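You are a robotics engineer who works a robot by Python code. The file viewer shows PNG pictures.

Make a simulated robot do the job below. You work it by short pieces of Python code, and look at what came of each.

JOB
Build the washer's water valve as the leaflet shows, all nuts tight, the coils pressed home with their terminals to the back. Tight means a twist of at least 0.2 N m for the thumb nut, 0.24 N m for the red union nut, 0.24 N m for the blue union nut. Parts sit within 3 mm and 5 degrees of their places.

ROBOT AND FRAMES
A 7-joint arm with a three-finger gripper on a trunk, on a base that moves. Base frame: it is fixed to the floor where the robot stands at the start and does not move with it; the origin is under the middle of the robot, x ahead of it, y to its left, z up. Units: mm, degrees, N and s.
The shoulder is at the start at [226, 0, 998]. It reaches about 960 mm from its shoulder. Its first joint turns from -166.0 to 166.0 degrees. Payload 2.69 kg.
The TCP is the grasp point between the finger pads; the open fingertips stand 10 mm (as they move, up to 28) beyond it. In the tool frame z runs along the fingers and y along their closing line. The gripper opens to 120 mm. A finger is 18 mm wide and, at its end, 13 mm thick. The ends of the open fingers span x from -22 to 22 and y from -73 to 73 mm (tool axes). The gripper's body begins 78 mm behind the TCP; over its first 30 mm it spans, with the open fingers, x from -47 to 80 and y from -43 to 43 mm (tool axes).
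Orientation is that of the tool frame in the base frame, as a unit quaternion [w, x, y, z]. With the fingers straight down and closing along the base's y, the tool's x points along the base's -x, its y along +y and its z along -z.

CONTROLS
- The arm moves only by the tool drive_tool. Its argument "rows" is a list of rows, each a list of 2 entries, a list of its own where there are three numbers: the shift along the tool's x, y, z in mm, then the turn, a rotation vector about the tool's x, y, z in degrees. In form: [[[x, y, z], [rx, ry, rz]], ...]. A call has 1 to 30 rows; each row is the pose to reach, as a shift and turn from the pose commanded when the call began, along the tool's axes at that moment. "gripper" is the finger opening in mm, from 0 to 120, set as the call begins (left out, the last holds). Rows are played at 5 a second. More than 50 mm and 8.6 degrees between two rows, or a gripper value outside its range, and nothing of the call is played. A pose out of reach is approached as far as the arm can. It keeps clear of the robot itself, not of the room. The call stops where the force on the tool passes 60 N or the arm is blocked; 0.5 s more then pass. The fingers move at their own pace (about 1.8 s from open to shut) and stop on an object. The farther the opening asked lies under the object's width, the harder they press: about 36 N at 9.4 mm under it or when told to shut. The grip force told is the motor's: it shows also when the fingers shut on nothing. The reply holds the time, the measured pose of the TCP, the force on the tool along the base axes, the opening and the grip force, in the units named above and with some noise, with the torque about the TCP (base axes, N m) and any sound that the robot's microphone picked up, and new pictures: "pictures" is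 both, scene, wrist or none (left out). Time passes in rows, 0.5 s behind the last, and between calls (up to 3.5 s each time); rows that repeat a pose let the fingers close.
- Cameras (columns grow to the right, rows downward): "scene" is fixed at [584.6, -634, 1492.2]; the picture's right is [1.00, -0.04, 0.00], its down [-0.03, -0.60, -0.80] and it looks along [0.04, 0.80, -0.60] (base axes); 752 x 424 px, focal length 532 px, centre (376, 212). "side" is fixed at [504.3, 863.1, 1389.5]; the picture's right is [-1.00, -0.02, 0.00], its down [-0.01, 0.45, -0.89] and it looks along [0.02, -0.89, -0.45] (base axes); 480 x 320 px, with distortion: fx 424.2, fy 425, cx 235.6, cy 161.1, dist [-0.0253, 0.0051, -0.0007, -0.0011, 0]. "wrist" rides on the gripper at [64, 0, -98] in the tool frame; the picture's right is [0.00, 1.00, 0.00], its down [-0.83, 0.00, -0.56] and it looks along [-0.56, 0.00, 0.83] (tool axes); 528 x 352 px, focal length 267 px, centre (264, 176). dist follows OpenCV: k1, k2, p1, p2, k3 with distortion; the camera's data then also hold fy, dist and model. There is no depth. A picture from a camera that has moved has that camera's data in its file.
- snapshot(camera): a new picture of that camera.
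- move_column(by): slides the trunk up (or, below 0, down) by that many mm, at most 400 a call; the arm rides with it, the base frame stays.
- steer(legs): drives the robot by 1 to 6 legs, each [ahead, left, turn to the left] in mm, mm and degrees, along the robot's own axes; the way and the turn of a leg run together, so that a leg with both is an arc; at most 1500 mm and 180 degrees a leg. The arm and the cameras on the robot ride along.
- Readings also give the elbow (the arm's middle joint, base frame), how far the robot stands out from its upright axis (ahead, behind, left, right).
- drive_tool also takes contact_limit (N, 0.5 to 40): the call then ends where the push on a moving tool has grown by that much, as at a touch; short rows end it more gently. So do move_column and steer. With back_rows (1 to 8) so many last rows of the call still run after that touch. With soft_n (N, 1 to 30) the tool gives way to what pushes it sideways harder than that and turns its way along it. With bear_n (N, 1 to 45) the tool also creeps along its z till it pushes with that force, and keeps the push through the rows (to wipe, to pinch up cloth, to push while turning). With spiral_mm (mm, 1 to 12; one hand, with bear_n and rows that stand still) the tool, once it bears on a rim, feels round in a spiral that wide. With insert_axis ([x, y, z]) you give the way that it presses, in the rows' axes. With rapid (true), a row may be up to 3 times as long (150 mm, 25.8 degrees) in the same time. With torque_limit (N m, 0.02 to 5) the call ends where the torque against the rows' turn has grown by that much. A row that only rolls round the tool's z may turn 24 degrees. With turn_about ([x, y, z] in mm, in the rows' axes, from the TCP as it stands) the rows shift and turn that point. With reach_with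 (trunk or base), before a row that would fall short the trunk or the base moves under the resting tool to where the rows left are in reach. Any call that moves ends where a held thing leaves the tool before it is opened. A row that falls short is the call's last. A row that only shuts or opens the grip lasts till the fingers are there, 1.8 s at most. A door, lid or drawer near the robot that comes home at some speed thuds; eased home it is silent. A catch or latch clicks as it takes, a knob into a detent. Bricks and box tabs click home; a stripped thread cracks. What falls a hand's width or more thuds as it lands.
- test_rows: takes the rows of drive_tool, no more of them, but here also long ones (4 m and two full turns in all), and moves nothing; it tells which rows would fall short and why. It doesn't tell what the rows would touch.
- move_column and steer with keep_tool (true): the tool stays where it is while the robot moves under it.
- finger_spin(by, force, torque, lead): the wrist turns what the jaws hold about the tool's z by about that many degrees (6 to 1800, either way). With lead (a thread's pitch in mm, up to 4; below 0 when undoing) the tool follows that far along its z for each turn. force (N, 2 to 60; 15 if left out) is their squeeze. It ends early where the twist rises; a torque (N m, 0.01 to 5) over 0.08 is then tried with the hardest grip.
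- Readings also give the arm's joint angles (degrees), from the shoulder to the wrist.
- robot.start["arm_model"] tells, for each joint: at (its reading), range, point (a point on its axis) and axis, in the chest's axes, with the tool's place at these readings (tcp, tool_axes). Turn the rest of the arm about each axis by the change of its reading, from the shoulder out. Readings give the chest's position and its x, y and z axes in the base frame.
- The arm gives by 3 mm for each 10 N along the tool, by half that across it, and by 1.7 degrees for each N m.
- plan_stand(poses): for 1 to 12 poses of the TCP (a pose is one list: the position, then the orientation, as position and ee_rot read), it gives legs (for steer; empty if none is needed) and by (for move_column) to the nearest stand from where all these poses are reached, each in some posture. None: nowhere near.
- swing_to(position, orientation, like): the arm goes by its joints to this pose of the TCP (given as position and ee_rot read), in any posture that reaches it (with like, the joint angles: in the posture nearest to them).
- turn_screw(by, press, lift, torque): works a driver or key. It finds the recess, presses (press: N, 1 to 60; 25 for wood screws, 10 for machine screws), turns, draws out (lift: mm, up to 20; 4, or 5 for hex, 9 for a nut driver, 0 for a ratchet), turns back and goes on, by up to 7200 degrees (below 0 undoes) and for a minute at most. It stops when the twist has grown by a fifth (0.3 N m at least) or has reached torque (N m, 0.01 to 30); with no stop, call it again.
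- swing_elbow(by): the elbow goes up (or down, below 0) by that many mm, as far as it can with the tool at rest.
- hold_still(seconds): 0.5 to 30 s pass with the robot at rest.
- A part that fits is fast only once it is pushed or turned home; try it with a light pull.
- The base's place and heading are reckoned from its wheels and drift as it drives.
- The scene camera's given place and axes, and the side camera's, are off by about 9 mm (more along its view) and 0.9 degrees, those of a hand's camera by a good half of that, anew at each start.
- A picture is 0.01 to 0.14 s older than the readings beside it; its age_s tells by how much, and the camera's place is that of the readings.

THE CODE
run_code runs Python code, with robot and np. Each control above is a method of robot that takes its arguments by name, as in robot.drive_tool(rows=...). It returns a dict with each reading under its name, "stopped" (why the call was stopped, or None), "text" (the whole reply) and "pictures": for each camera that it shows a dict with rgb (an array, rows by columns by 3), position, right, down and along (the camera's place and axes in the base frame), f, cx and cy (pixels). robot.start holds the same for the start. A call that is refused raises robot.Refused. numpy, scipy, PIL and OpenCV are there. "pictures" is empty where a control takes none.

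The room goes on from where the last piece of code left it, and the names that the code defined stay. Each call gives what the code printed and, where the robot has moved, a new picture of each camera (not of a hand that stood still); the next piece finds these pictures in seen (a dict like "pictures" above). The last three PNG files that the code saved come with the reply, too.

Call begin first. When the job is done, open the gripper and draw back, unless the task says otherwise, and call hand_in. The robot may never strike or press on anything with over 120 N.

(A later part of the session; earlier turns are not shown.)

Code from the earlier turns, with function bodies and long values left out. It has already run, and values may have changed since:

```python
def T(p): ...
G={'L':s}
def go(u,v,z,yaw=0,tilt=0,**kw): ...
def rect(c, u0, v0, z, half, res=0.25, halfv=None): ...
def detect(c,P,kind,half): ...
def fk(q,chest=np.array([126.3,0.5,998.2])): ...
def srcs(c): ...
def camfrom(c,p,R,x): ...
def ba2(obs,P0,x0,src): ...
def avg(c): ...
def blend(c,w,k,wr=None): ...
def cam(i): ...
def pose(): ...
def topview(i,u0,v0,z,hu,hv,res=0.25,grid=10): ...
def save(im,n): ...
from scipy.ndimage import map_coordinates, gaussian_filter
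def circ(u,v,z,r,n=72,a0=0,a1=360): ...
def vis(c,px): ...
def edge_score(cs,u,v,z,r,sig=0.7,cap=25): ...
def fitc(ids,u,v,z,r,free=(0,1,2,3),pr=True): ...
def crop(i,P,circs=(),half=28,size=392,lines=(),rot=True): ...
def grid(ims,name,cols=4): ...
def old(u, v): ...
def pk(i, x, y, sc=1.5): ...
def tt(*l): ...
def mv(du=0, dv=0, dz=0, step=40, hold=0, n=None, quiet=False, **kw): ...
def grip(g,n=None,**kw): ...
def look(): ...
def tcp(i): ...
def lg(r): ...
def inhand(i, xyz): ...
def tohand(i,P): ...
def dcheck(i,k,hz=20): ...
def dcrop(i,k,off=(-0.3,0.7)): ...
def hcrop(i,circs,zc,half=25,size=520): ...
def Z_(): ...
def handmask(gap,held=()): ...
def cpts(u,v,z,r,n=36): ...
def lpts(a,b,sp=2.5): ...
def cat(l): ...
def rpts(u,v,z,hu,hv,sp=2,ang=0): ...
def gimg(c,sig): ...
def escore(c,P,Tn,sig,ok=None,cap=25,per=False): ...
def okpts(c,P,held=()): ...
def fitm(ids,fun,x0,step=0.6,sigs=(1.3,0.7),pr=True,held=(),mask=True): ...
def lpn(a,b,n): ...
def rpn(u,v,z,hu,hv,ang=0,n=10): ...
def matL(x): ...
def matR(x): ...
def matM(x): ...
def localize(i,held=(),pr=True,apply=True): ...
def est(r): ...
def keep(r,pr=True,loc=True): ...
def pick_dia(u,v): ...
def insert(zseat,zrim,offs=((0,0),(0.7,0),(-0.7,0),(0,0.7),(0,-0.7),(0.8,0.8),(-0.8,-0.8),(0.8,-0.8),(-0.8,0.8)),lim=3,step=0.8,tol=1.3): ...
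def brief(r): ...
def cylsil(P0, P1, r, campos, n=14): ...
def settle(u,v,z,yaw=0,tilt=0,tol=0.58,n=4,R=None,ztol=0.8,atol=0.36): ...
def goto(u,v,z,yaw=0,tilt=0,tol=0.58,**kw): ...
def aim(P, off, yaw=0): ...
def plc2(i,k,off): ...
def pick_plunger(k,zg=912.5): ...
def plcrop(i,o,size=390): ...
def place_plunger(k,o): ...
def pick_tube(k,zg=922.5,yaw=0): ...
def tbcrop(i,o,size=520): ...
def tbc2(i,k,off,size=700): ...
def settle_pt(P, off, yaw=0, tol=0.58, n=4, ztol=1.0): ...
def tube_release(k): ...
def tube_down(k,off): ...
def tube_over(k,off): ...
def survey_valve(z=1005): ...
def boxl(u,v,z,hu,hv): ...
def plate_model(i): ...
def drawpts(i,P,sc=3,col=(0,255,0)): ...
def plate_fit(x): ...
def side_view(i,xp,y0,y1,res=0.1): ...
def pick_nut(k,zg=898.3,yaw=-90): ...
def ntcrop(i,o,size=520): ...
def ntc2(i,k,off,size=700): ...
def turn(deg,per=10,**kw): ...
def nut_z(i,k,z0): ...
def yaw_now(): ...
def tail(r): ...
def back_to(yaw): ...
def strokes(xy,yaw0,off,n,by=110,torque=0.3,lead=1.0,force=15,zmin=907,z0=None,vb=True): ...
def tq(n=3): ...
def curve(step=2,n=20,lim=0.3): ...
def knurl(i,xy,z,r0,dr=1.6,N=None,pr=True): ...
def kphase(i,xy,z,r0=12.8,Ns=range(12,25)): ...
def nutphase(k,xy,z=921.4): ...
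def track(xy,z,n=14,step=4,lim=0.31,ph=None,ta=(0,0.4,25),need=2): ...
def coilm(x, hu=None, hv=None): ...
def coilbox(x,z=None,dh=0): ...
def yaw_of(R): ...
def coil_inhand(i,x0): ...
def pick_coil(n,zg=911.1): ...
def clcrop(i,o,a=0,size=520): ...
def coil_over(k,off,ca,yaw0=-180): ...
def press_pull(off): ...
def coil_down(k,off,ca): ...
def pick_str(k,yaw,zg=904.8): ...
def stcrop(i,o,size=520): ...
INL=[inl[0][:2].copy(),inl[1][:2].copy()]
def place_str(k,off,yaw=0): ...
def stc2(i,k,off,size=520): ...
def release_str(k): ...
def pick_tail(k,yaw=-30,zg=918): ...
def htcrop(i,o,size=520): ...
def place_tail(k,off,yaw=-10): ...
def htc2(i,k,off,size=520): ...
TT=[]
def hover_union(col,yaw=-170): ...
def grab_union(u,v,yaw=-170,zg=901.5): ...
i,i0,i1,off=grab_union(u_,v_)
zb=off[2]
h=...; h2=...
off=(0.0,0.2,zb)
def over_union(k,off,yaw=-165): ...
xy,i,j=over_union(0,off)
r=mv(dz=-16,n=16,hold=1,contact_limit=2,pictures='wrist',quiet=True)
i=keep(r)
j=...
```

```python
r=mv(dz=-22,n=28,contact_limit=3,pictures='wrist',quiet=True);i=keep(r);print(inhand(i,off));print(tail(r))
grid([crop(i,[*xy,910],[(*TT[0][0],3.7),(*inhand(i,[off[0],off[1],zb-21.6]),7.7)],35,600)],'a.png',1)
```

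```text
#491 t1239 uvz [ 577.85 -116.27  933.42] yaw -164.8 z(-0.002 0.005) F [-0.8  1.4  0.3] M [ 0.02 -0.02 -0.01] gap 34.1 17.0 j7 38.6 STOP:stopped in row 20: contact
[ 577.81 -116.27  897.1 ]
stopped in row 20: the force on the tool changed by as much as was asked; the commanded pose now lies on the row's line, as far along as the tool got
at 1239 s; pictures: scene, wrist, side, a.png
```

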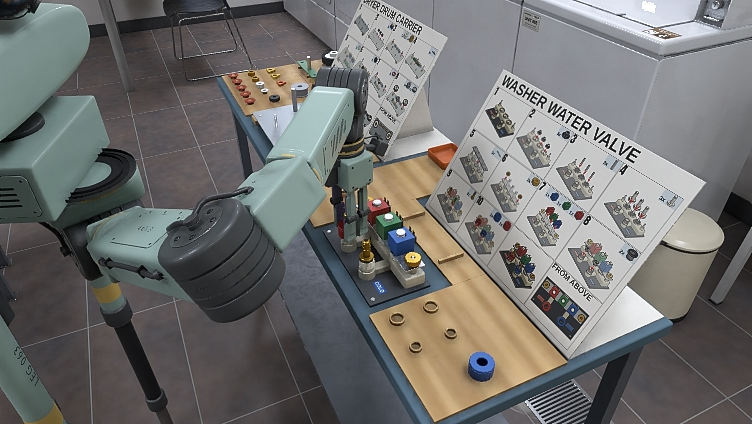

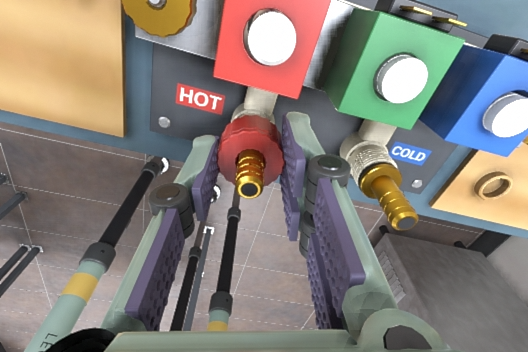

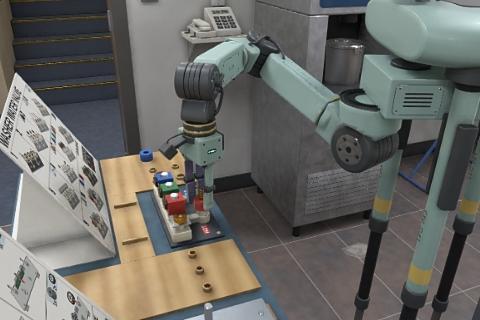

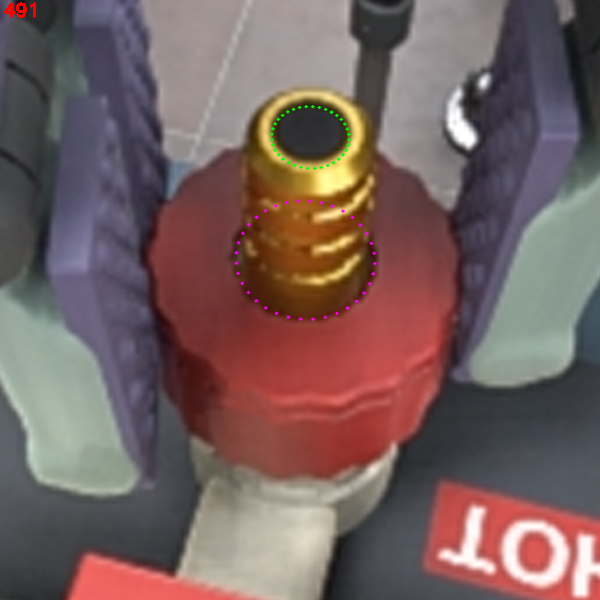

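```python
r=turn(110,10,bear_n=4,torque_limit=0.15,turn_about=list(off),pictures='wrist');i=keep(r);print(inhand(i,off));print(tail(r))
grid([crop(i,[*xy,915],[(*TT[0][0],3.7),(*inhand(i,[off[0],off[1],zb-21.6]),7.7)],55,700)],'a.png',1)
```

```text
#492 t1242 uvz [ 579.04 -115.93  931.76] yaw 85.1 z(0.003 0.008) F [1.1 2.3 2.9] M [0.01 0.01 0.03] gap 34.1 16.6 j7 141.4 
[ 578.93 -115.62  895.44]
at 1242 s; pictures: scene, wrist, side, a.png
```

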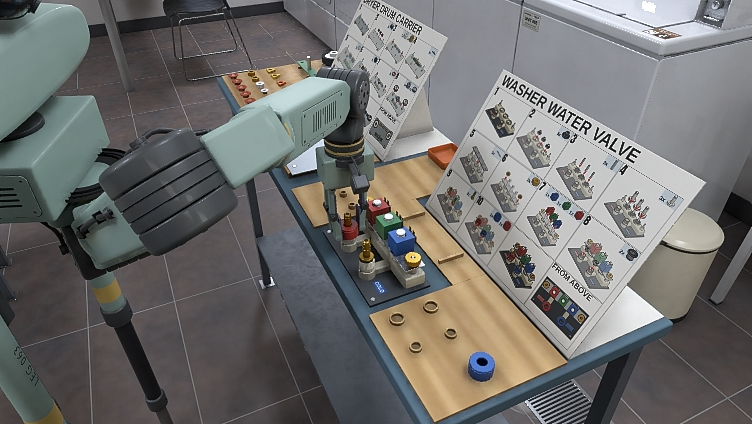

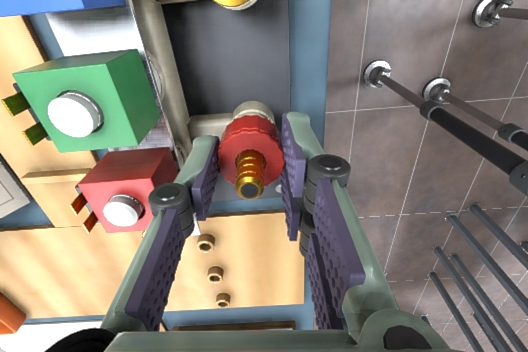

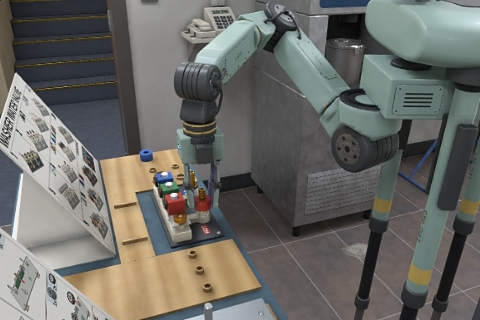

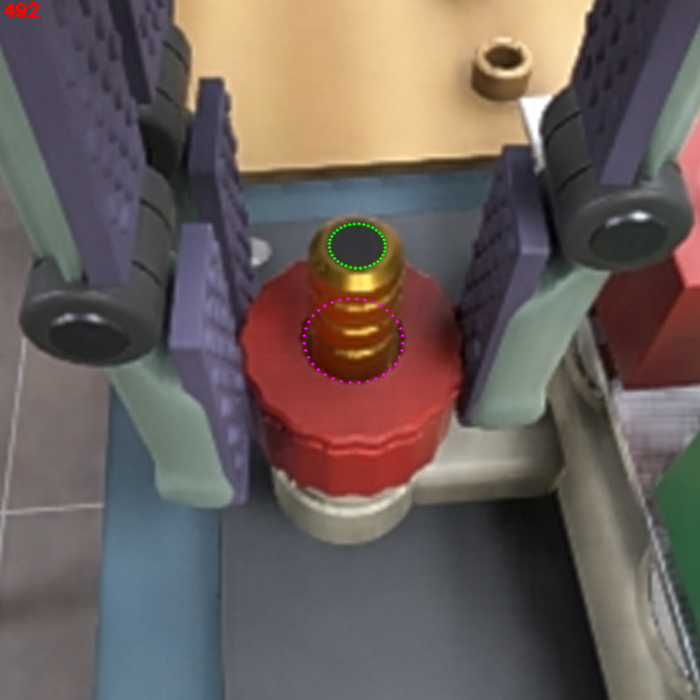

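```python
mv(dz=1,quiet=True)
r=grip(41,3,pictures='wrist');G['held']=();ia=keep(r,False)
r=back_to(-220);ib=keep(r)
r=back_to(-165);ic=keep(r)
def nutfit(ids,xy,z0):
    return fitm(ids,lambda x:cpts(x[0],x[1],x[2],17.25,72),[*xy,z0],step=0.4)
x=nutfit([ia,ib,ic],INL[0],917)
for k in (ia,ib,ic):
    F=kphase(k,x[:2],x[2],17.3);n=max(F,key=lambda n:abs(F[n]));print(n,{m:round(abs(F[m]),2) for m in F},np.degrees(np.angle(F[n]))/n)
grid([crop(k,[*xy,915],[(*x,17.25),(*x,7.7)],30,420) for k in (ia,ib,ic)],'a.png',3)
```

```text
t1243 uvz [ 577.87 -117.32  933.65] yaw 85.1 z(0.002 0.007) F [-0.4  0.3  0.5] M [-0.   -0.01  0.  ] gap 41.2 0.1 j7 143.0 
#494 t1244 uvz [ 577.89 -117.08  931.93] yaw 140.4 z(-0.004 0.007) F [-0.9  0.2  0.1] M [ 0.01 -0.   -0.01] gap 41.2 0.0 j7 95.2 
#495 t1245 uvz [ 578.46 -116.81  931.97] yaw -165.4 z(-0.001 0.004) F [ 0.6  0.2 -0.7] M [-0.01  0.01  0.02] gap 41.2 0.1 j7 42.7 
fit [ 578.12 -116.66  917.44] score 0.62 pts 160
18 {12: np.float64(0.12), 13: np.float64(0.06), 14: np.float64(0.04), 15: np.float64(0.04), 16: np.float64(0.23), 17: np.float64(0.11), 18: np.float64(0.24), 19: np.float64(0.08), 20: np.float64(0.11), 21: np.float64(0.16), 22: np.float64(0.03), 23: np.float64(0.1), 24: np.float64(0.03)} -3.1513504710345455
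18 {12: np.float64(0.17), 13: np.float64(0.02), 14: np.float64(0.07), 15: np.float64(0.07), 16: np.float64(0.07), 17: np.float64(0.02), 18: np.float64(0.28), 19: np.float64(0.17), 20: np.float64(0.1), 21: np.float64(0.03), 22: np.float64(0.03), 23: np.float64(0.03), 24: np.float64(0.06)} -4.962112765683256
16 {12: np.float64(0.11), 13: np.float64(0.13), 14: np.float64(0.08), 15: np.float64(0.11), 16: np.float64(0.2), 17: np.float64(0.11), 18: np.float64(0.11), 19: np.float64(0.1), 20: np.float64(0.08), 21: np.float64(0.14), 22: np.float64(0.09), 23: np.float64(0.11), 24: np.float64(0.07)} 5.717384322329892
at 1245 s; pictures: scene, wrist, side, a.png
```

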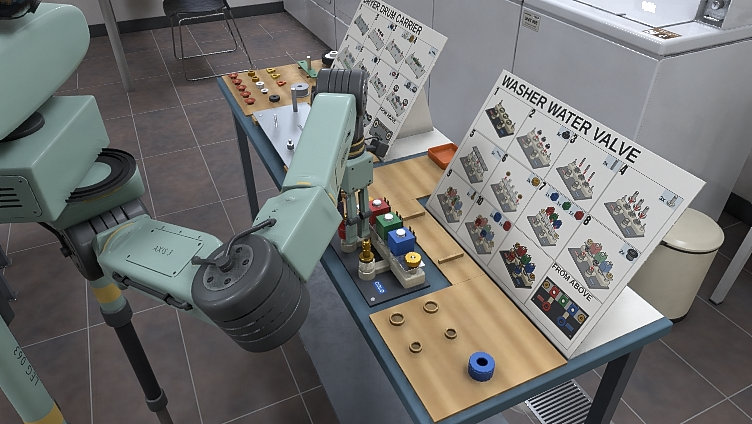

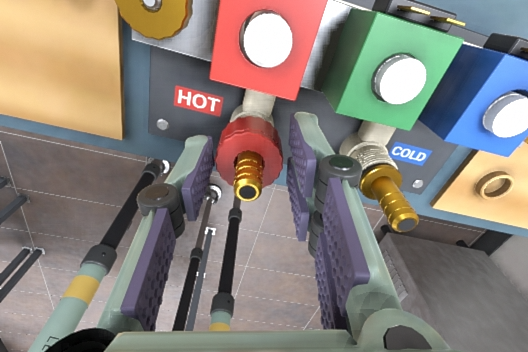

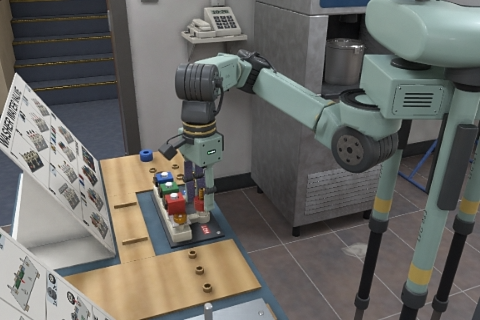

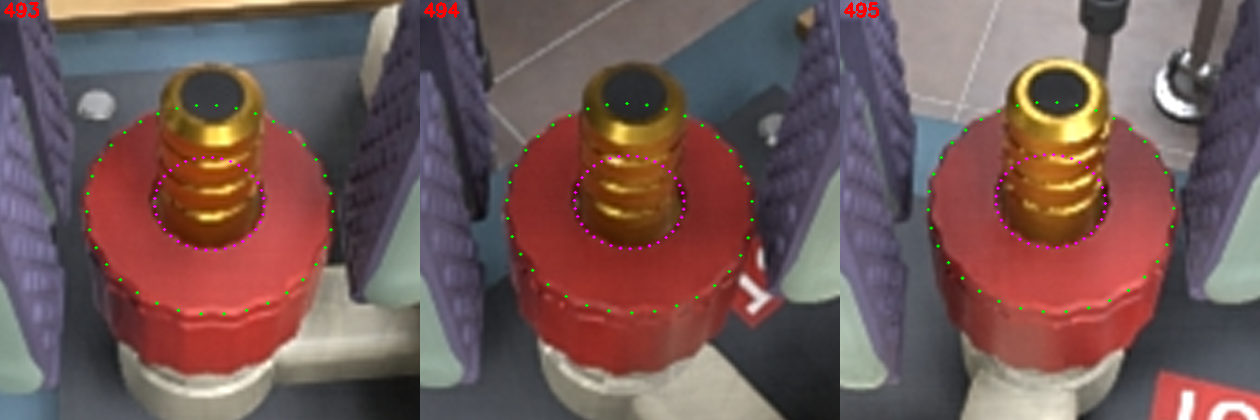

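```python
import io,contextlib
def utop(i,xy,z0):
    x=fitm([i],lambda x:cpts(xy[0],xy[1],x[0],17.25,72),[z0],step=0.4,pr=False);return x[0]
def ustrokes(xy,ztop,n,yaw0=-165,by=120,lim=0.12,g=29,depth=12,pitch=1.8,ztcp_min=928.5):
    for k in range(n):
        if abs((yaw_now()-yaw0+180)%360-180)>3: r=back_to(yaw0)
        zt=max(ztcp_min,ztop-depth+28.4)
        with contextlib.redirect_stdout(io.StringIO()): j=settle_pt([*xy,zt-22],(0,0.2,22),ztol=0.9)
        ztop=utop(j,xy,ztop)
        r=robot.drive_tool(rows=[[[0,0,0],[0,0,0]]]*3,gripper=g);G['L']=r;F0=T(r['contact_force']).round(1)
        y0=yaw_now()
        r=turn(by,10,torque_limit=lim,turn_about=[0,0.2,22])
        print(k,'#%d top %.1f'%(j,ztop),'tcp',T(pose()[0]).round(1),'turned %.0f'%((y0-yaw_now())%360),'F0',F0,'F',T(r['contact_force']).round(1),'M',r['moment'][2],'gap',r['finger_gap'],r['grip_force'],'elb',r['elbow'],tail(r))
        if r['stopped'] or tail(r): return r,ztop
        r=robot.drive_tool(rows=[[[0,0,0],[0,0,0]]]*2,gripper=41);G['L']=r
        ztop-=pitch*by/360
    return r,ztop
r,zt=ustrokes(INL[0],917.4,4)
```

```text
0 #496 top 918.1 tcp [ 578.5 -116.8  933. ] turned 120 F0 [1.2 3.1 0.2] F [1.8 2.5 0. ] M 0.04 gap 33.7 14.4 elb [449.5, -235.8, 1154.7] 
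1 #498 top 917.3 tcp [ 578.3 -116.8  933.5] turned 120 F0 [-0.7  2.3 -0.6] F [-1.5 -2.5 -1.1] M 0.01 gap 33.9 14.8 elb [458.2, -234.9, 1143.7] 
2 #500 top 916.2 tcp [ 578.1 -116.2  932.7] turned 120 F0 [-0.5  1.   0.5] F [3.6 1.  0.4] M 0.05 gap 33.8 14.1 elb [458.9, -239.2, 1143.7] 
3 #503 top 915.5 tcp [ 578.2 -117.   932.5] turned 120 F0 [-0.8  1.3 -0.2] F [-1.7 -0.4 -1.9] M -0.02 gap 34.1 14.9 elb [456.2, -237.8, 1151.5]
at 1273 s; pictures: scene, wrist, side
```

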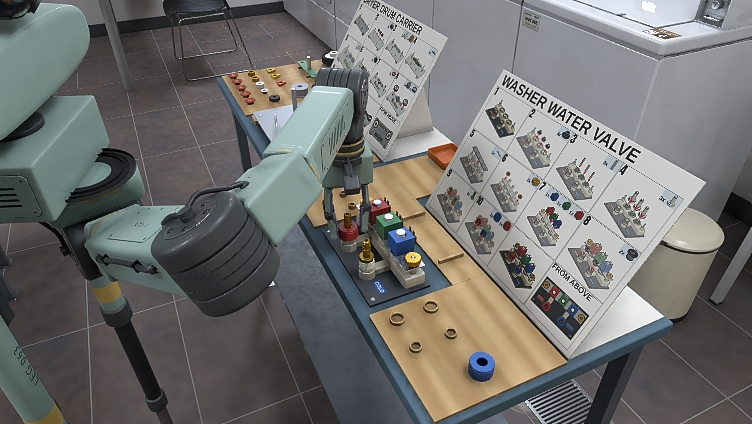

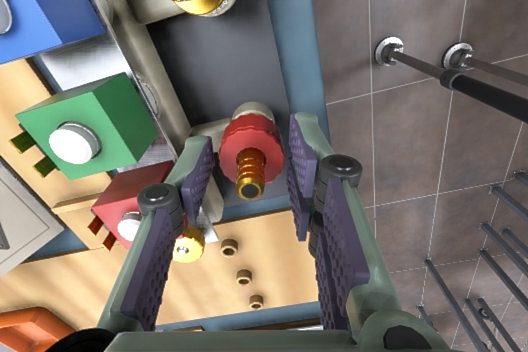

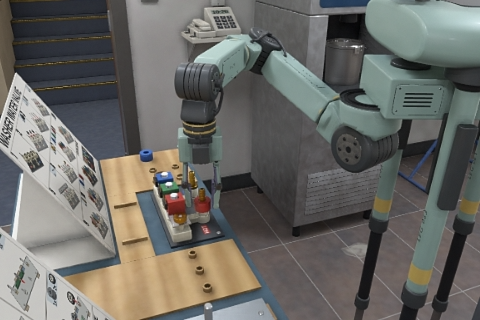

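```python
r,zt=ustrokes(INL[0],zt,10)
```

```text
0 #505 top 914.9 tcp [ 577.9 -116.3  931.3] turned 120 F0 [-0.4  3.1 -0.2] F [2.7 2.  0.1] M 0.02 gap 33.9 13.9 elb [453.8, -235.0, 1155.9] 
1 #508 top 914.6 tcp [ 577.9 -116.2  929.3] turned 120 F0 [-0.3 -0.1  1.2] F [3.6 0.3 0.4] M 0.04 gap 34.1 14.2 elb [458.9, -235.6, 1140.3] 
2 #509 top 914.0 tcp [ 578.  -116.3  929.7] turned 120 F0 [-0.4  1.4 -0.6] F [4. 3. 0.] M 0.03 gap 33.8 13.6 elb [455.8, -235.5, 1147.1] 
3 #510 top 912.8 tcp [ 578.1 -116.8  928.4] turned 120 F0 [-1.4  2.5  1. ] F [1.  2.6 0.3] M 0.0 gap 33.7 14.4 elb [455.1, -238.4, 1153.5] 
4 #514 top 912.1 tcp [ 577.9 -115.9  928.1] turned 4 F0 [-0.2  1.7 -0.9] F [1.  0.8 0.3] M -0.02 gap 34.2 14.5 elb [476.2, -242.7, 1105.7] stopped in row 2: the torque grew by the amount asked; the commanded pose is now the measured one
at 1306 s; pictures: scene, wrist, side
```

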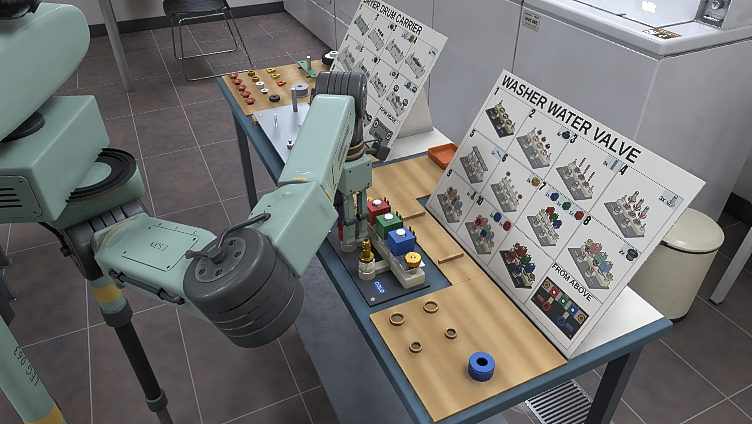

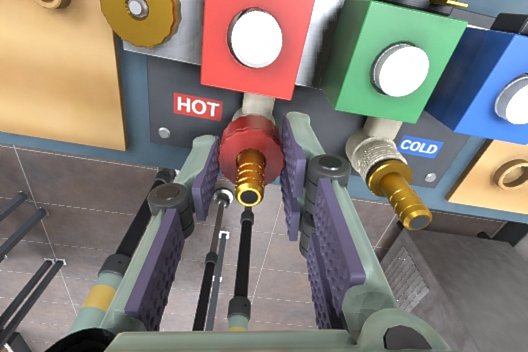

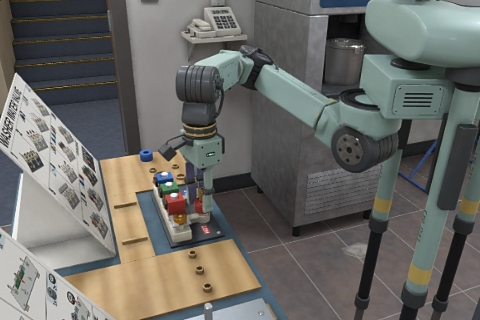

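```python
y0=yaw_now();r=turn(114,8,torque_limit=0.16,turn_about=[0,0.2,22]);brief(r);print((y0-yaw_now())%360,tail(r))
if not r['stopped']:
    r=robot.drive_tool(rows=[[[0,0,0],[0,0,0]]]*2,gripper=41);G['L']=r
    r,zt=ustrokes(INL[0],zt-0.6,6,lim=0.16)
```

```text
t1307 uvz [ 577.77 -116.2   927.73] yaw -175.4 z(0.005 0.009) F [-0.5  0.3 -0.4] M [ 0.01 -0.02 -0.09] gap 34.2 14.6 j7 51.6 STOP:stopped in row 3: the torque grew by the amount asked; the commanded pose is now the measured one
5.977004427800438 stopped in row 3: the torque grew by the amount asked; the commanded pose is now the measured one
at 1307 s; pictures: scene, wrist, side
```

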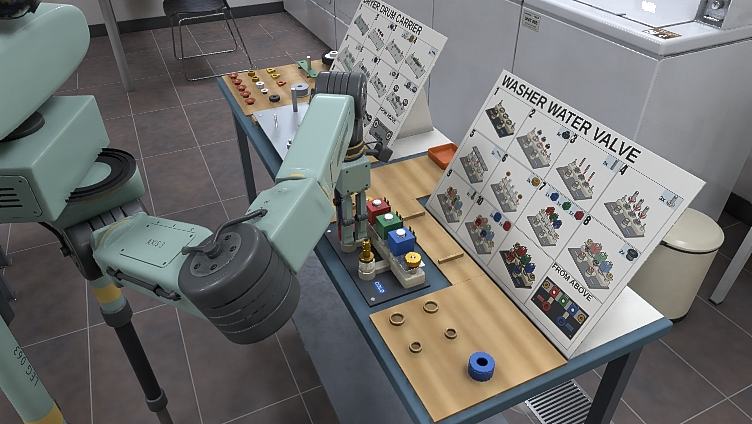

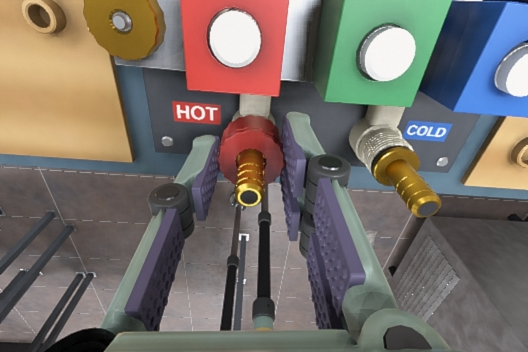

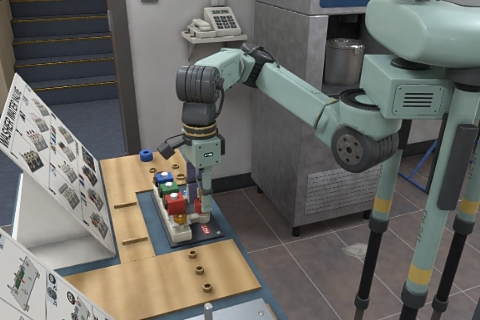

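```python
def uphase(i,xy,ztop,N=18):
    c=cam(i);cp=T(c['position']);a0=np.degrees(np.arctan2(cp[1]-xy[1],cp[0]-xy[0]))
    im=knurl(i,xy,ztop-21.6,17.2,dr=2.4);g=(im[...,0]-im[...,1]).mean(1)
    a=np.arange(360);d=(a-a0+180)%360-180;w=np.where(abs(d)<55,np.cos(d/55*np.pi/2)**2,0)
    g=g-gaussian_filter(g,8,mode='wrap')
    F=(w*g*np.exp(1j*N*np.radians(a))).sum()/np.sqrt((w*g*g).sum()*w.sum())
    return round(np.degrees(np.angle(F))/N,1),round(abs(F),2)
for k,z in [(493,917.4),(494,917.4),(495,917.4),(496,917.4),(498,916.8),(500,916.2),(503,915.5),(505,914.9),(508,914.2),(509,913.6),(510,912.8),(514,912.1)]:
    print(k,uphase(k,INL[0],z))
def utrack(xy,z,n=10,step=3,lim=0.33,g=None,need=2):
    if g is not None: grip(g,4)
    i=look();y0=yaw_now();print('phase',uphase(i,xy,z));hits=0
    for k in range(n):
        r=turn(step,step,turn_about=[0,0.2,22],pictures='wrist');i=keep(r,False)
        print('#%d hand %.1f'%(i,((y0-yaw_now()+180)%360)-180),'nut phase %.1f (%.2f)'%uphase(i,xy,z),'M',r['moment'][2],'F',T(r['contact_force']).round(1),'gap',r['finger_gap'],r['grip_force'],*[l for l in r['text'].split('\n') if 'heard' in l])
        hits+=r['moment'][2]>=lim
        if hits>=need or r['moment'][2]>lim+0.08: break
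utrack(INL[0],912.1,n=6,step=2,lim=0.2,g=24)
```

```text
493 (np.float64(-5.6), np.float64(0.67))
494 (np.float64(-5.5), np.float64(0.68))
495 (np.float64(-4.2), np.float64(0.64))
496 (np.float64(-4.3), np.float64(0.64))
498 (np.float64(-4.4), np.float64(0.62))
500 (np.float64(-4.7), np.float64(0.65))
503 (np.float64(-5.1), np.float64(0.67))
505 (np.float64(-4.5), np.float64(0.65))
508 (np.float64(-4.8), np.float64(0.64))
509 (np.float64(-4.9), np.float64(0.67))
510 (np.float64(-4.3), np.float64(0.64))
514 (np.float64(-2.7), np.float64(0.66))
t1308 uvz [ 577.77 -116.2   927.73] yaw -175.3 z(0.005 0.009) F [ 0.3 -0.  -0.5] M [0.   0.   0.02] gap 34.2 34.8 j7 51.5 
#515 t1309 uvz [ 578.21 -115.99  927.81] yaw -175.3 z(0.005 0.009) F [-0.  -0.9 -0.4] M [0.13 0.06 0.04] gap 34.2 34.6 j7 51.5 
phase (np.float64(8.0), np.float64(0.67))
#516 hand 1.5 nut phase 6.2 (0.66) M 0.13 F [ 0.4 -0.6  0. ] gap 34.2 34.5
#517 hand 3.3 nut phase 3.9 (0.64) M 0.16 F [ 0.2 -1.2 -1.1] gap 34.2 34.5
#518 hand 5.6 nut phase 1.3 (0.64) M 0.19 F [1.  0.5 0. ] gap 34.2 35.0
#519 hand 7.3 nut phase -0.0 (0.64) M 0.21 F [0.8 0.2 0.4] gap 34.2 33.9
#520 hand 9.6 nut phase -2.1 (0.61) M 0.18 F [-0.5  0.1 -0.6] gap 34.2 34.3
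#521 hand 11.6 nut phase -3.4 (0.63) M 0.19 F [0.2 0.  0.4] gap 34.2 34.3
at 1312 s; pictures: scene, wrist, side
```

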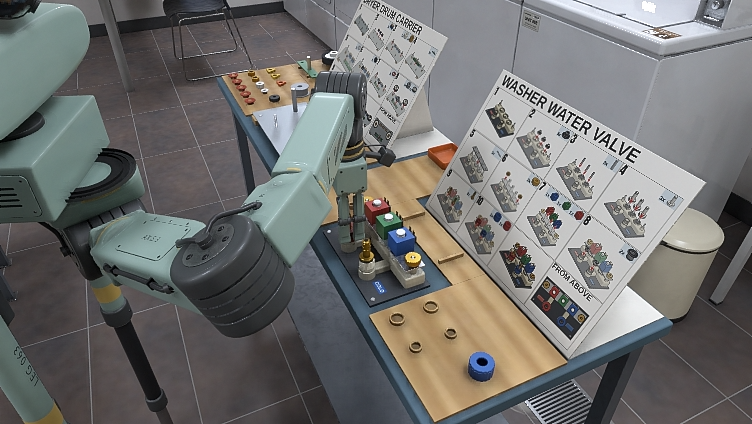

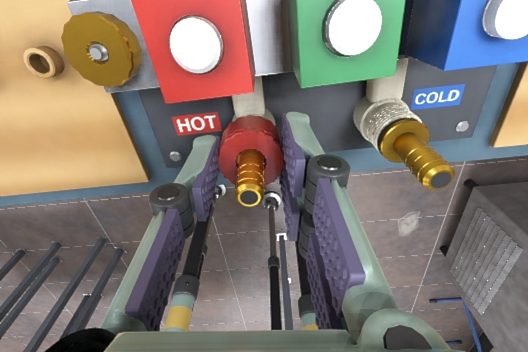

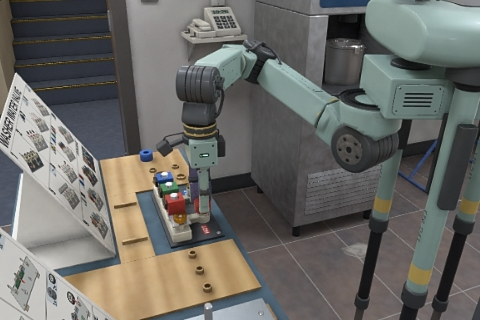

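```python
utrack(INL[0],912.0,n=16,step=2.5,lim=0.32,need=3)
```

```text
#522 t1312 uvz [ 578.21 -116.2   927.72] yaw 172.8 z(0.007 0.009) F [-0.1 -0.1  0.8] M [0.15 0.03 0.06] gap 34.2 33.9 j7 62.6 
phase (np.float64(-4.0), np.float64(0.64))
#523 hand 2.0 nut phase -5.7 (0.65) M 0.18 F [0.4 0.  0.5] gap 34.2 34.2
#524 hand 4.3 nut phase -7.9 (0.66) M 0.24 F [ 0.7  0.8 -0.1] gap 34.2 34.3
#525 hand 7.0 nut phase 9.2 (0.63) M 0.22 F [-1.6 -2.1  1.1] gap 34.2 33.9
#526 hand 9.1 nut phase 7.3 (0.64) M 0.26 F [-0.  -1.5  0. ] gap 34.2 34.6
#527 hand 11.7 nut phase 4.8 (0.63) M 0.32 F [-0.7 -4.   0.5] gap 34.2 34.5
#528 hand 14.1 nut phase 2.7 (0.64) M 0.33 F [0.1 0.2 0.6] gap 34.2 34.2
#529 hand 16.7 nut phase 1.1 (0.65) M 0.27 F [ 0.2 -0.7  0.4] gap 34.2 34.5
#530 hand 19.3 nut phase -1.4 (0.63) M 0.25 F [-0.3 -0.7 -0.5] gap 34.2 34.0
#531 hand 21.8 nut phase -2.4 (0.59) M 0.34 F [ 2.7 -1.9  0.8] gap 34.2 34.0
at 1317 s; pictures: scene, wrist, side
```

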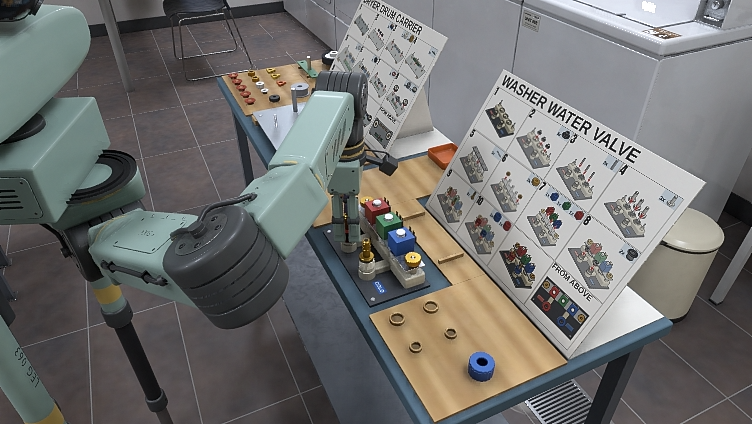

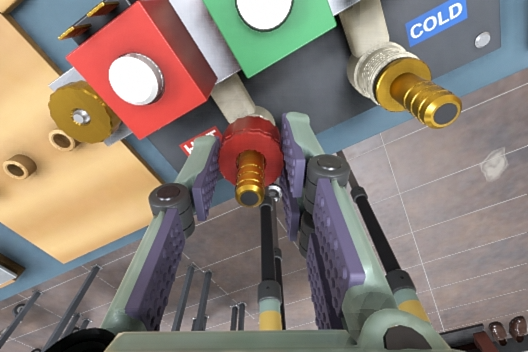

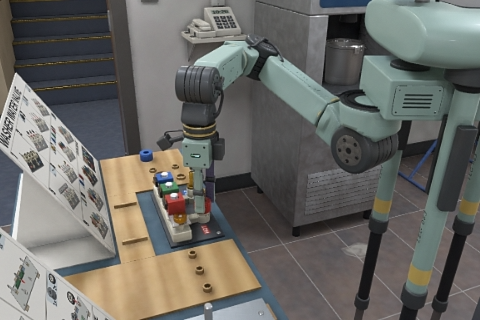

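```python
print('mean M',tq(6))
for k in range(3):
    r=turn(2,2,turn_about=[0,0.2,22],pictures='wrist');i=keep(r,False);m=tq(5)
    print('yaw %.1f'%yaw_now(),uphase(i,INL[0],911.9),'M',r['moment'][2],'mean %.3f'%m,T(r['contact_force']).round(1),tail(r))
    if m>0.35: break
```

```text
mean M 0.12833333333333333
yaw 148.5 (np.float64(-4.2), np.float64(0.63)) M 0.36 mean 0.142 [ 2.8 -1.7  0.3] 
yaw 146.3 (np.float64(-6.9), np.float64(0.66)) M 0.27 mean 0.130 [ 3.7 -1.9 -0.1] 
yaw 144.4 (np.float64(-7.7), np.float64(0.66)) M 0.34 mean 0.156 [ 4.  -1.7  0.4]
at 1324 s; pictures: scene, wrist, side
```

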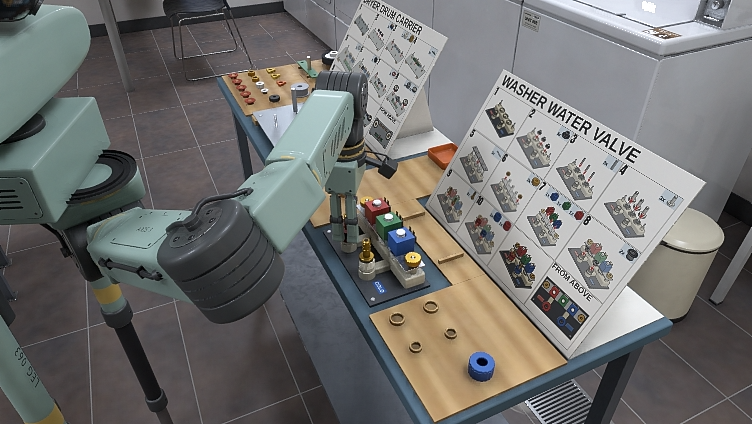

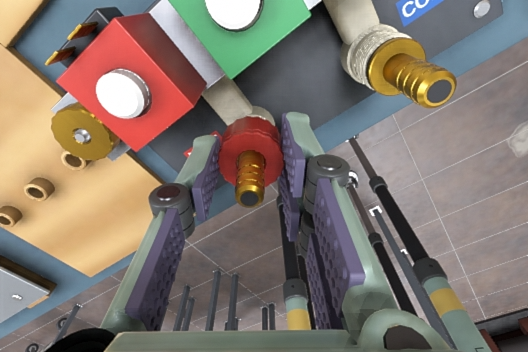

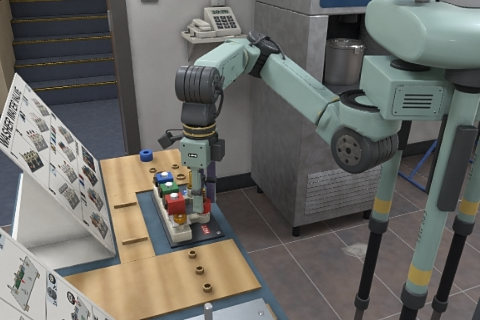

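```python
r=grip(42,3,pictures='wrist');ia=keep(r,False);print(uphase(ia,INL[0],911.9))
r=back_to(-165);ib=keep(r)
r=mv(dz=50,step=8,hold=1,contact_limit=3,pictures='wrist');ic=keep(r)
assert not r['stopped']
x=nutfit([ia,ib,ic],INL[0],911.5)
ims=[crop(k,[*INL[0],910],[(*x,17.25),(*x,7.7)],32,420) for k in (ia,ic)]
i,u_,v_=hover_union('blue')
ims.append(crop(i,[u_,v_,880],[(u_,v_,887.3,7.7),(u_,v_,887.3,17.35)],32,420))
grid(ims,'a.png',3)
```

```text
t1325 uvz [ 577.58 -116.02  926.99] yaw 144.5 z(0.007 0.011) F [ 0.4  0.2 -0.5] M [-0.02  0.01  0.01] gap 42.1 0.0 j7 89.3 
(np.float64(-7.9), np.float64(0.68))
#536 t1326 uvz [ 578.65 -116.8   928.2 ] yaw -165.1 z(0.006 0.012) F [-0.7  0.2  0.1] M [-0.01 -0.02  0.  ] gap 42.1 0.0 j7 42.4 
t1329 uvz [ 577.7  -115.62  978.31] yaw -165.3 z(0.006 0.013) F [ 0.5  0.9 -0.7] M [-0.03 -0.01 -0.02] gap 42.1 0.0 j7 41.8 
#537 t1329 uvz [ 577.93 -116.22  978.22] yaw -165.3 z(0.006 0.012) F [ 0.5  0.9 -0.7] M [-0.03 -0.01 -0.02] gap 42.1 0.0 j7 41.8 
fit [ 578.91 -116.52  913.2 ] score 0.71 pts 187
#540 t1334 uvz [ 639.82 -446.1   935.36] yaw -169.8 z(0.001 0.000) F [-0.2 -0.3 -0.4] M [-0.01  0.01 -0.03] gap 48.1 0.0 j7 -8.1 
fit [ 639.77 -446.34] score 1.22 pts 36
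at 1334 s; pictures: scene, wrist, side, a.png
```

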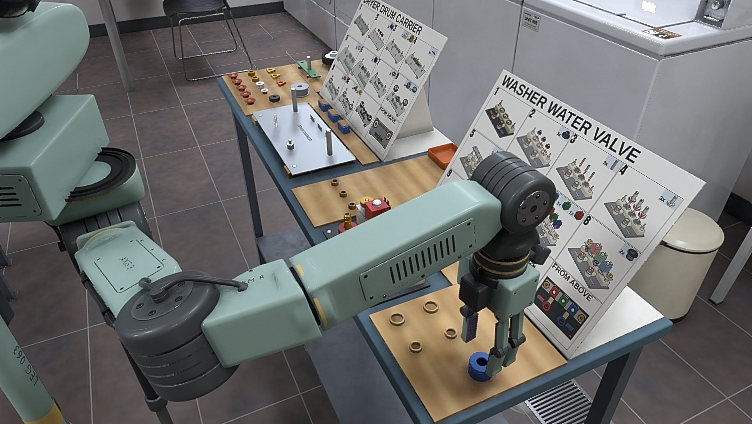

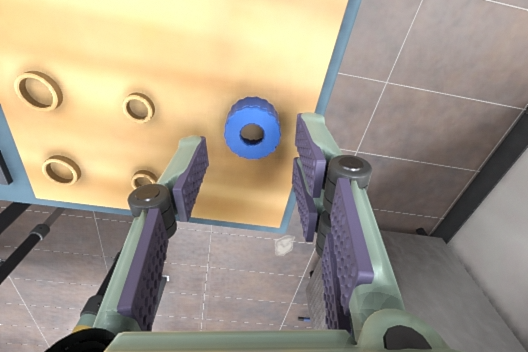

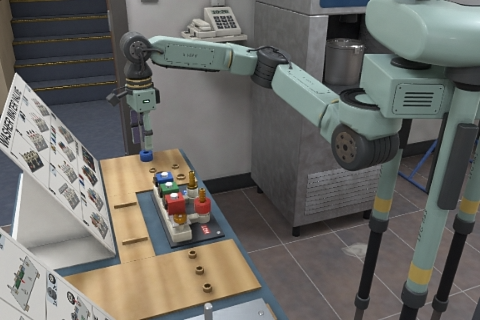

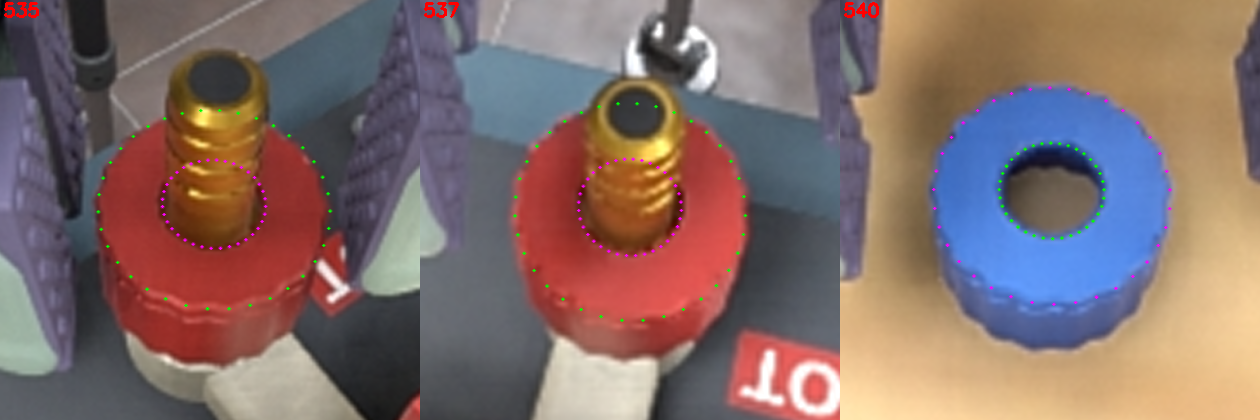

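```python
i,i0,i1,off=grab_union(u_,v_)
zb=off[2]
h=fitm([i1],lambda x:cpts(*inhand(i1,[x[0],x[1],zb-21.6]),x[2]),[0,0.2,7.7],mask=False,step=0.3)
h2=fitm([i1],lambda x:cpts(*inhand(i1,[x[0],x[1],zb-21.6]),x[2],72),[0,0.2,17.3],mask=False,step=0.3)
grid([hcrop(i1,[(h[0],h[1],zb-21.6,h[2]),(h2[0],h2[1],zb-21.6,h2[2]),(h2[0],h2[1],zb,h2[2])],zb-14,26,600)],'a.png',1)
```

```text
#543 t1337 uvz [ 639.48 -445.77  901.79] yaw -169.9 z(-0.001 -0.001) F [-0.   1.   0.2] M [-0.01  0.    0.05] gap 48.1 0.0 j7 -7.3 
t1338 uvz [ 639.06 -445.69  901.17] yaw -169.9 z(-0.001 0.000) F [-0.5 -0.1 -0.3] M [ 0.    0.03 -0.02] gap 33.9 15.4 j7 -7.3 
#544 t1338 uvz [ 639.03 -445.87  901.43] yaw -169.9 z(-0.001 0.000) F [-0.5 -0.1 -0.3] M [ 0.    0.03 -0.02] gap 33.9 15.4 j7 -7.3 
t1339 uvz [ 639.03 -445.51  917.47] yaw -169.9 z(-0.001 0.000) F [ 0.8  0.6 -0.1] M [ 0.01 -0.   -0.02] gap 33.9 15.5 j7 -7.6 
bottom in hand [ 0.66  0.68 35.73]
fit [0.47 0.15] score 1.02 pts 36
fit [0.57 0.18 7.49] score 1.03 pts 36
fit [ 0.4   0.45 17.17] score 0.82 pts 72
at 1339 s; pictures: scene, wrist, side, a.png
```

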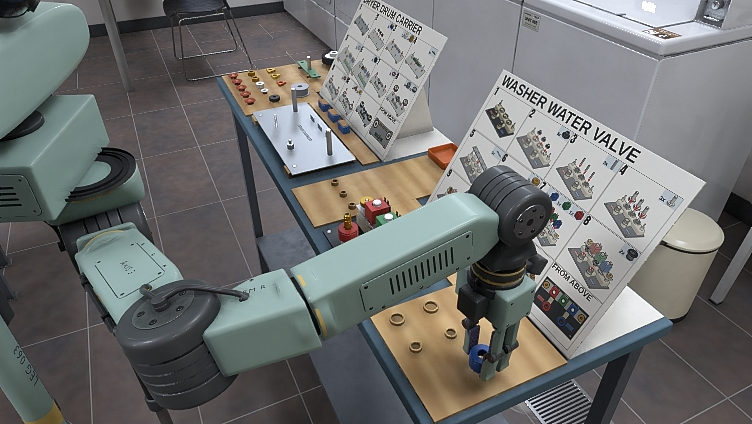

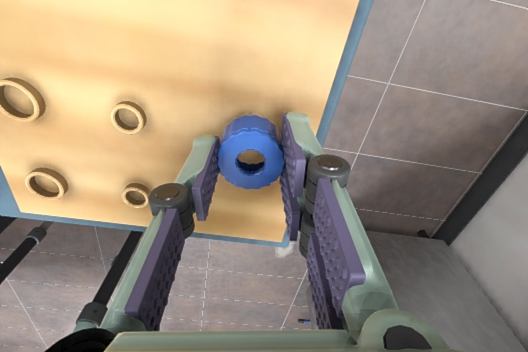

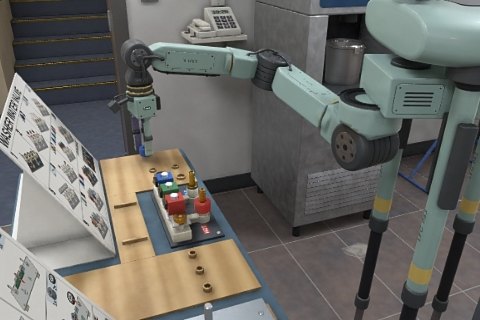

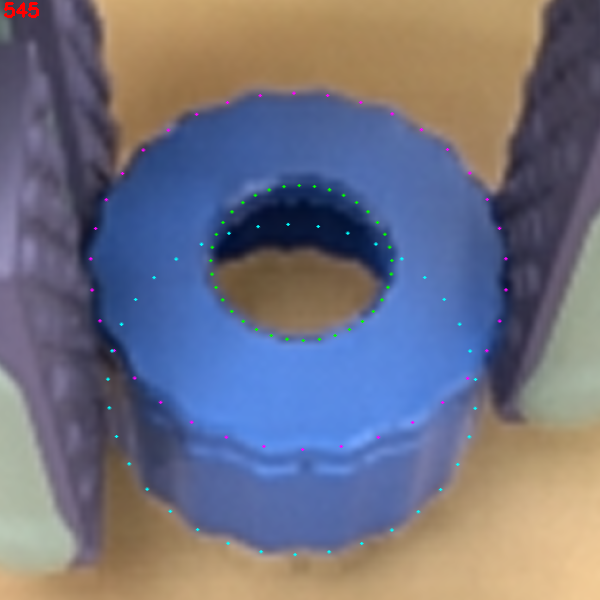

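```python
off=(0.4,0.3,zb)
xy,i,j=over_union(1,off)
grid([crop(k,[*xy,940],[(*TT[1][0],3.7),(*inhand(k,[off[0],off[1],zb-21.6]),7.7)],35,600) for k in (i,j)],'a.png',2)
```

```text
#549 t1345 uvz [ 577.5  -195.82  983.27] yaw -164.9 z(0.001 0.000) F [ 0.6 -0.9 -0.1] M [-0.01 -0.01  0.01] gap 33.9 15.9 j7 24.9 
#549 t1345 uvz [ 577.5  -195.82  983.27] yaw -164.9 z(0.001 0.000) F [ 0.6 -0.9 -0.1] M [-0.01 -0.01  0.01] gap 33.9 15.9 j7 24.9 
  held point at [ 578.01 -195.99  947.53]
#550 t1348 uvz [ 577.41 -196.44  961.49] yaw -164.9 z(0.001 0.001) F [1.  0.4 1.1] M [ 0.02 -0.01 -0.03] gap 33.9 15.2 j7 25.4 
#550 t1348 uvz [ 577.41 -196.44  961.49] yaw -164.9 z(0.001 0.001) F [1.  0.4 1.1] M [ 0.02 -0.01 -0.03] gap 33.9 15.2 j7 25.4 
  held point at [ 577.9  -196.59  925.76]
at 1348 s; pictures: scene, wrist, side, a.png
```

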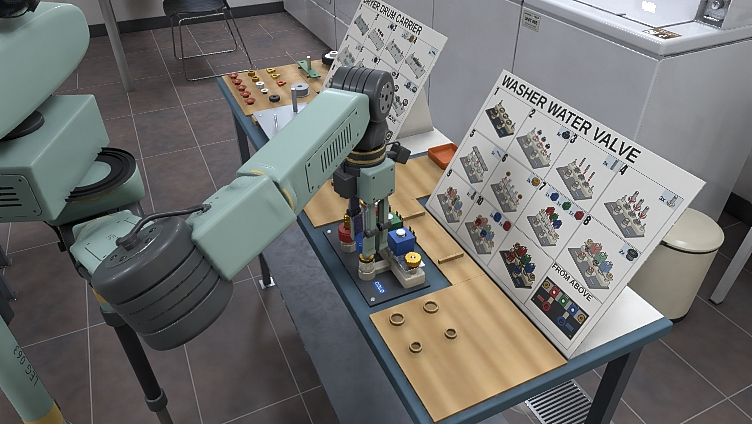

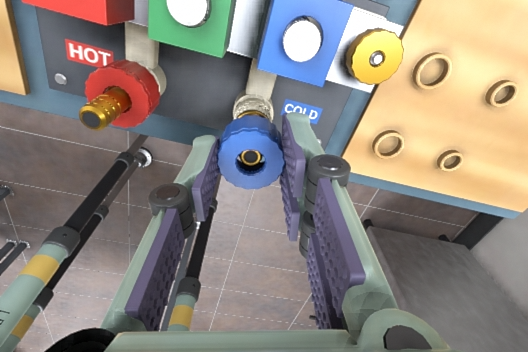

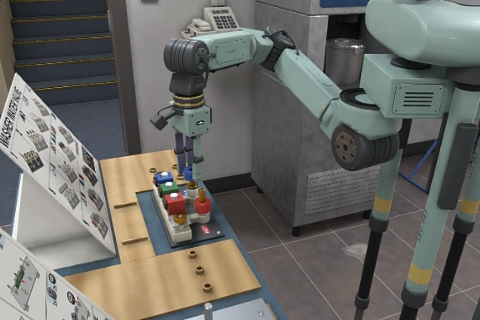

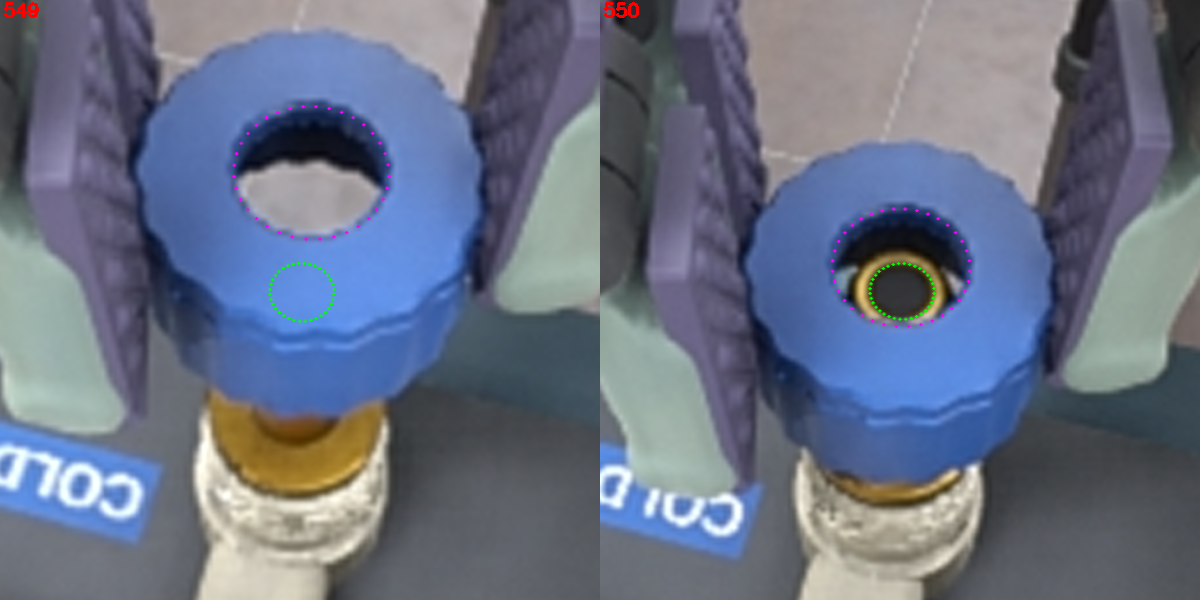

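```python
r=mv(dz=-16,n=16,hold=1,contact_limit=2,pictures='wrist',quiet=True);i=keep(r);print(inhand(i,off))
assert not r['stopped']
j=settle_pt([*INL[1],910],off)
r=mv(dz=-22,n=28,contact_limit=3,pictures='wrist',quiet=True);i=keep(r);print(inhand(i,off));print(tail(r))
grid([crop(k,[*xy,915],[(*TT[1][0],3.7),(*inhand(k,[off[0],off[1],zb-21.6]),7.7)],35,600) for k in (j,i)],'a.png',2)
```

```text
#551 t1352 uvz [ 576.96 -196.25  945.44] yaw -164.9 z(0.001 0.001) F [ 0.5 -0.5  0.6] M [0.04 0.01 0.01] gap 33.9 15.1 j7 25.9 
[ 577.45 -196.41  909.71]
#553 t1353 uvz [ 577.42 -196.56  945.58] yaw -164.9 z(0.002 0.000) F [ 0.2 -0.7 -0.7] M [-0.04 -0.03 -0.01] gap 33.9 15.8 j7 25.9 
  held point at [ 577.96 -196.74  909.84]
#554 t1357 uvz [ 577.76 -196.17  933.26] yaw -164.9 z(0.002 0.001) F [-0.1  0.2  0.1] M [0.05 0.02 0.  ] gap 33.9 15.4 j7 26.2 STOP:stopped in row 17: contact
[ 578.31 -196.32  897.53]
stopped in row 17: the force on the tool changed by as much as was asked; the commanded pose now lies on the row's line, as far along as the tool got
at 1357 s; pictures: scene, wrist, side, a.png
```

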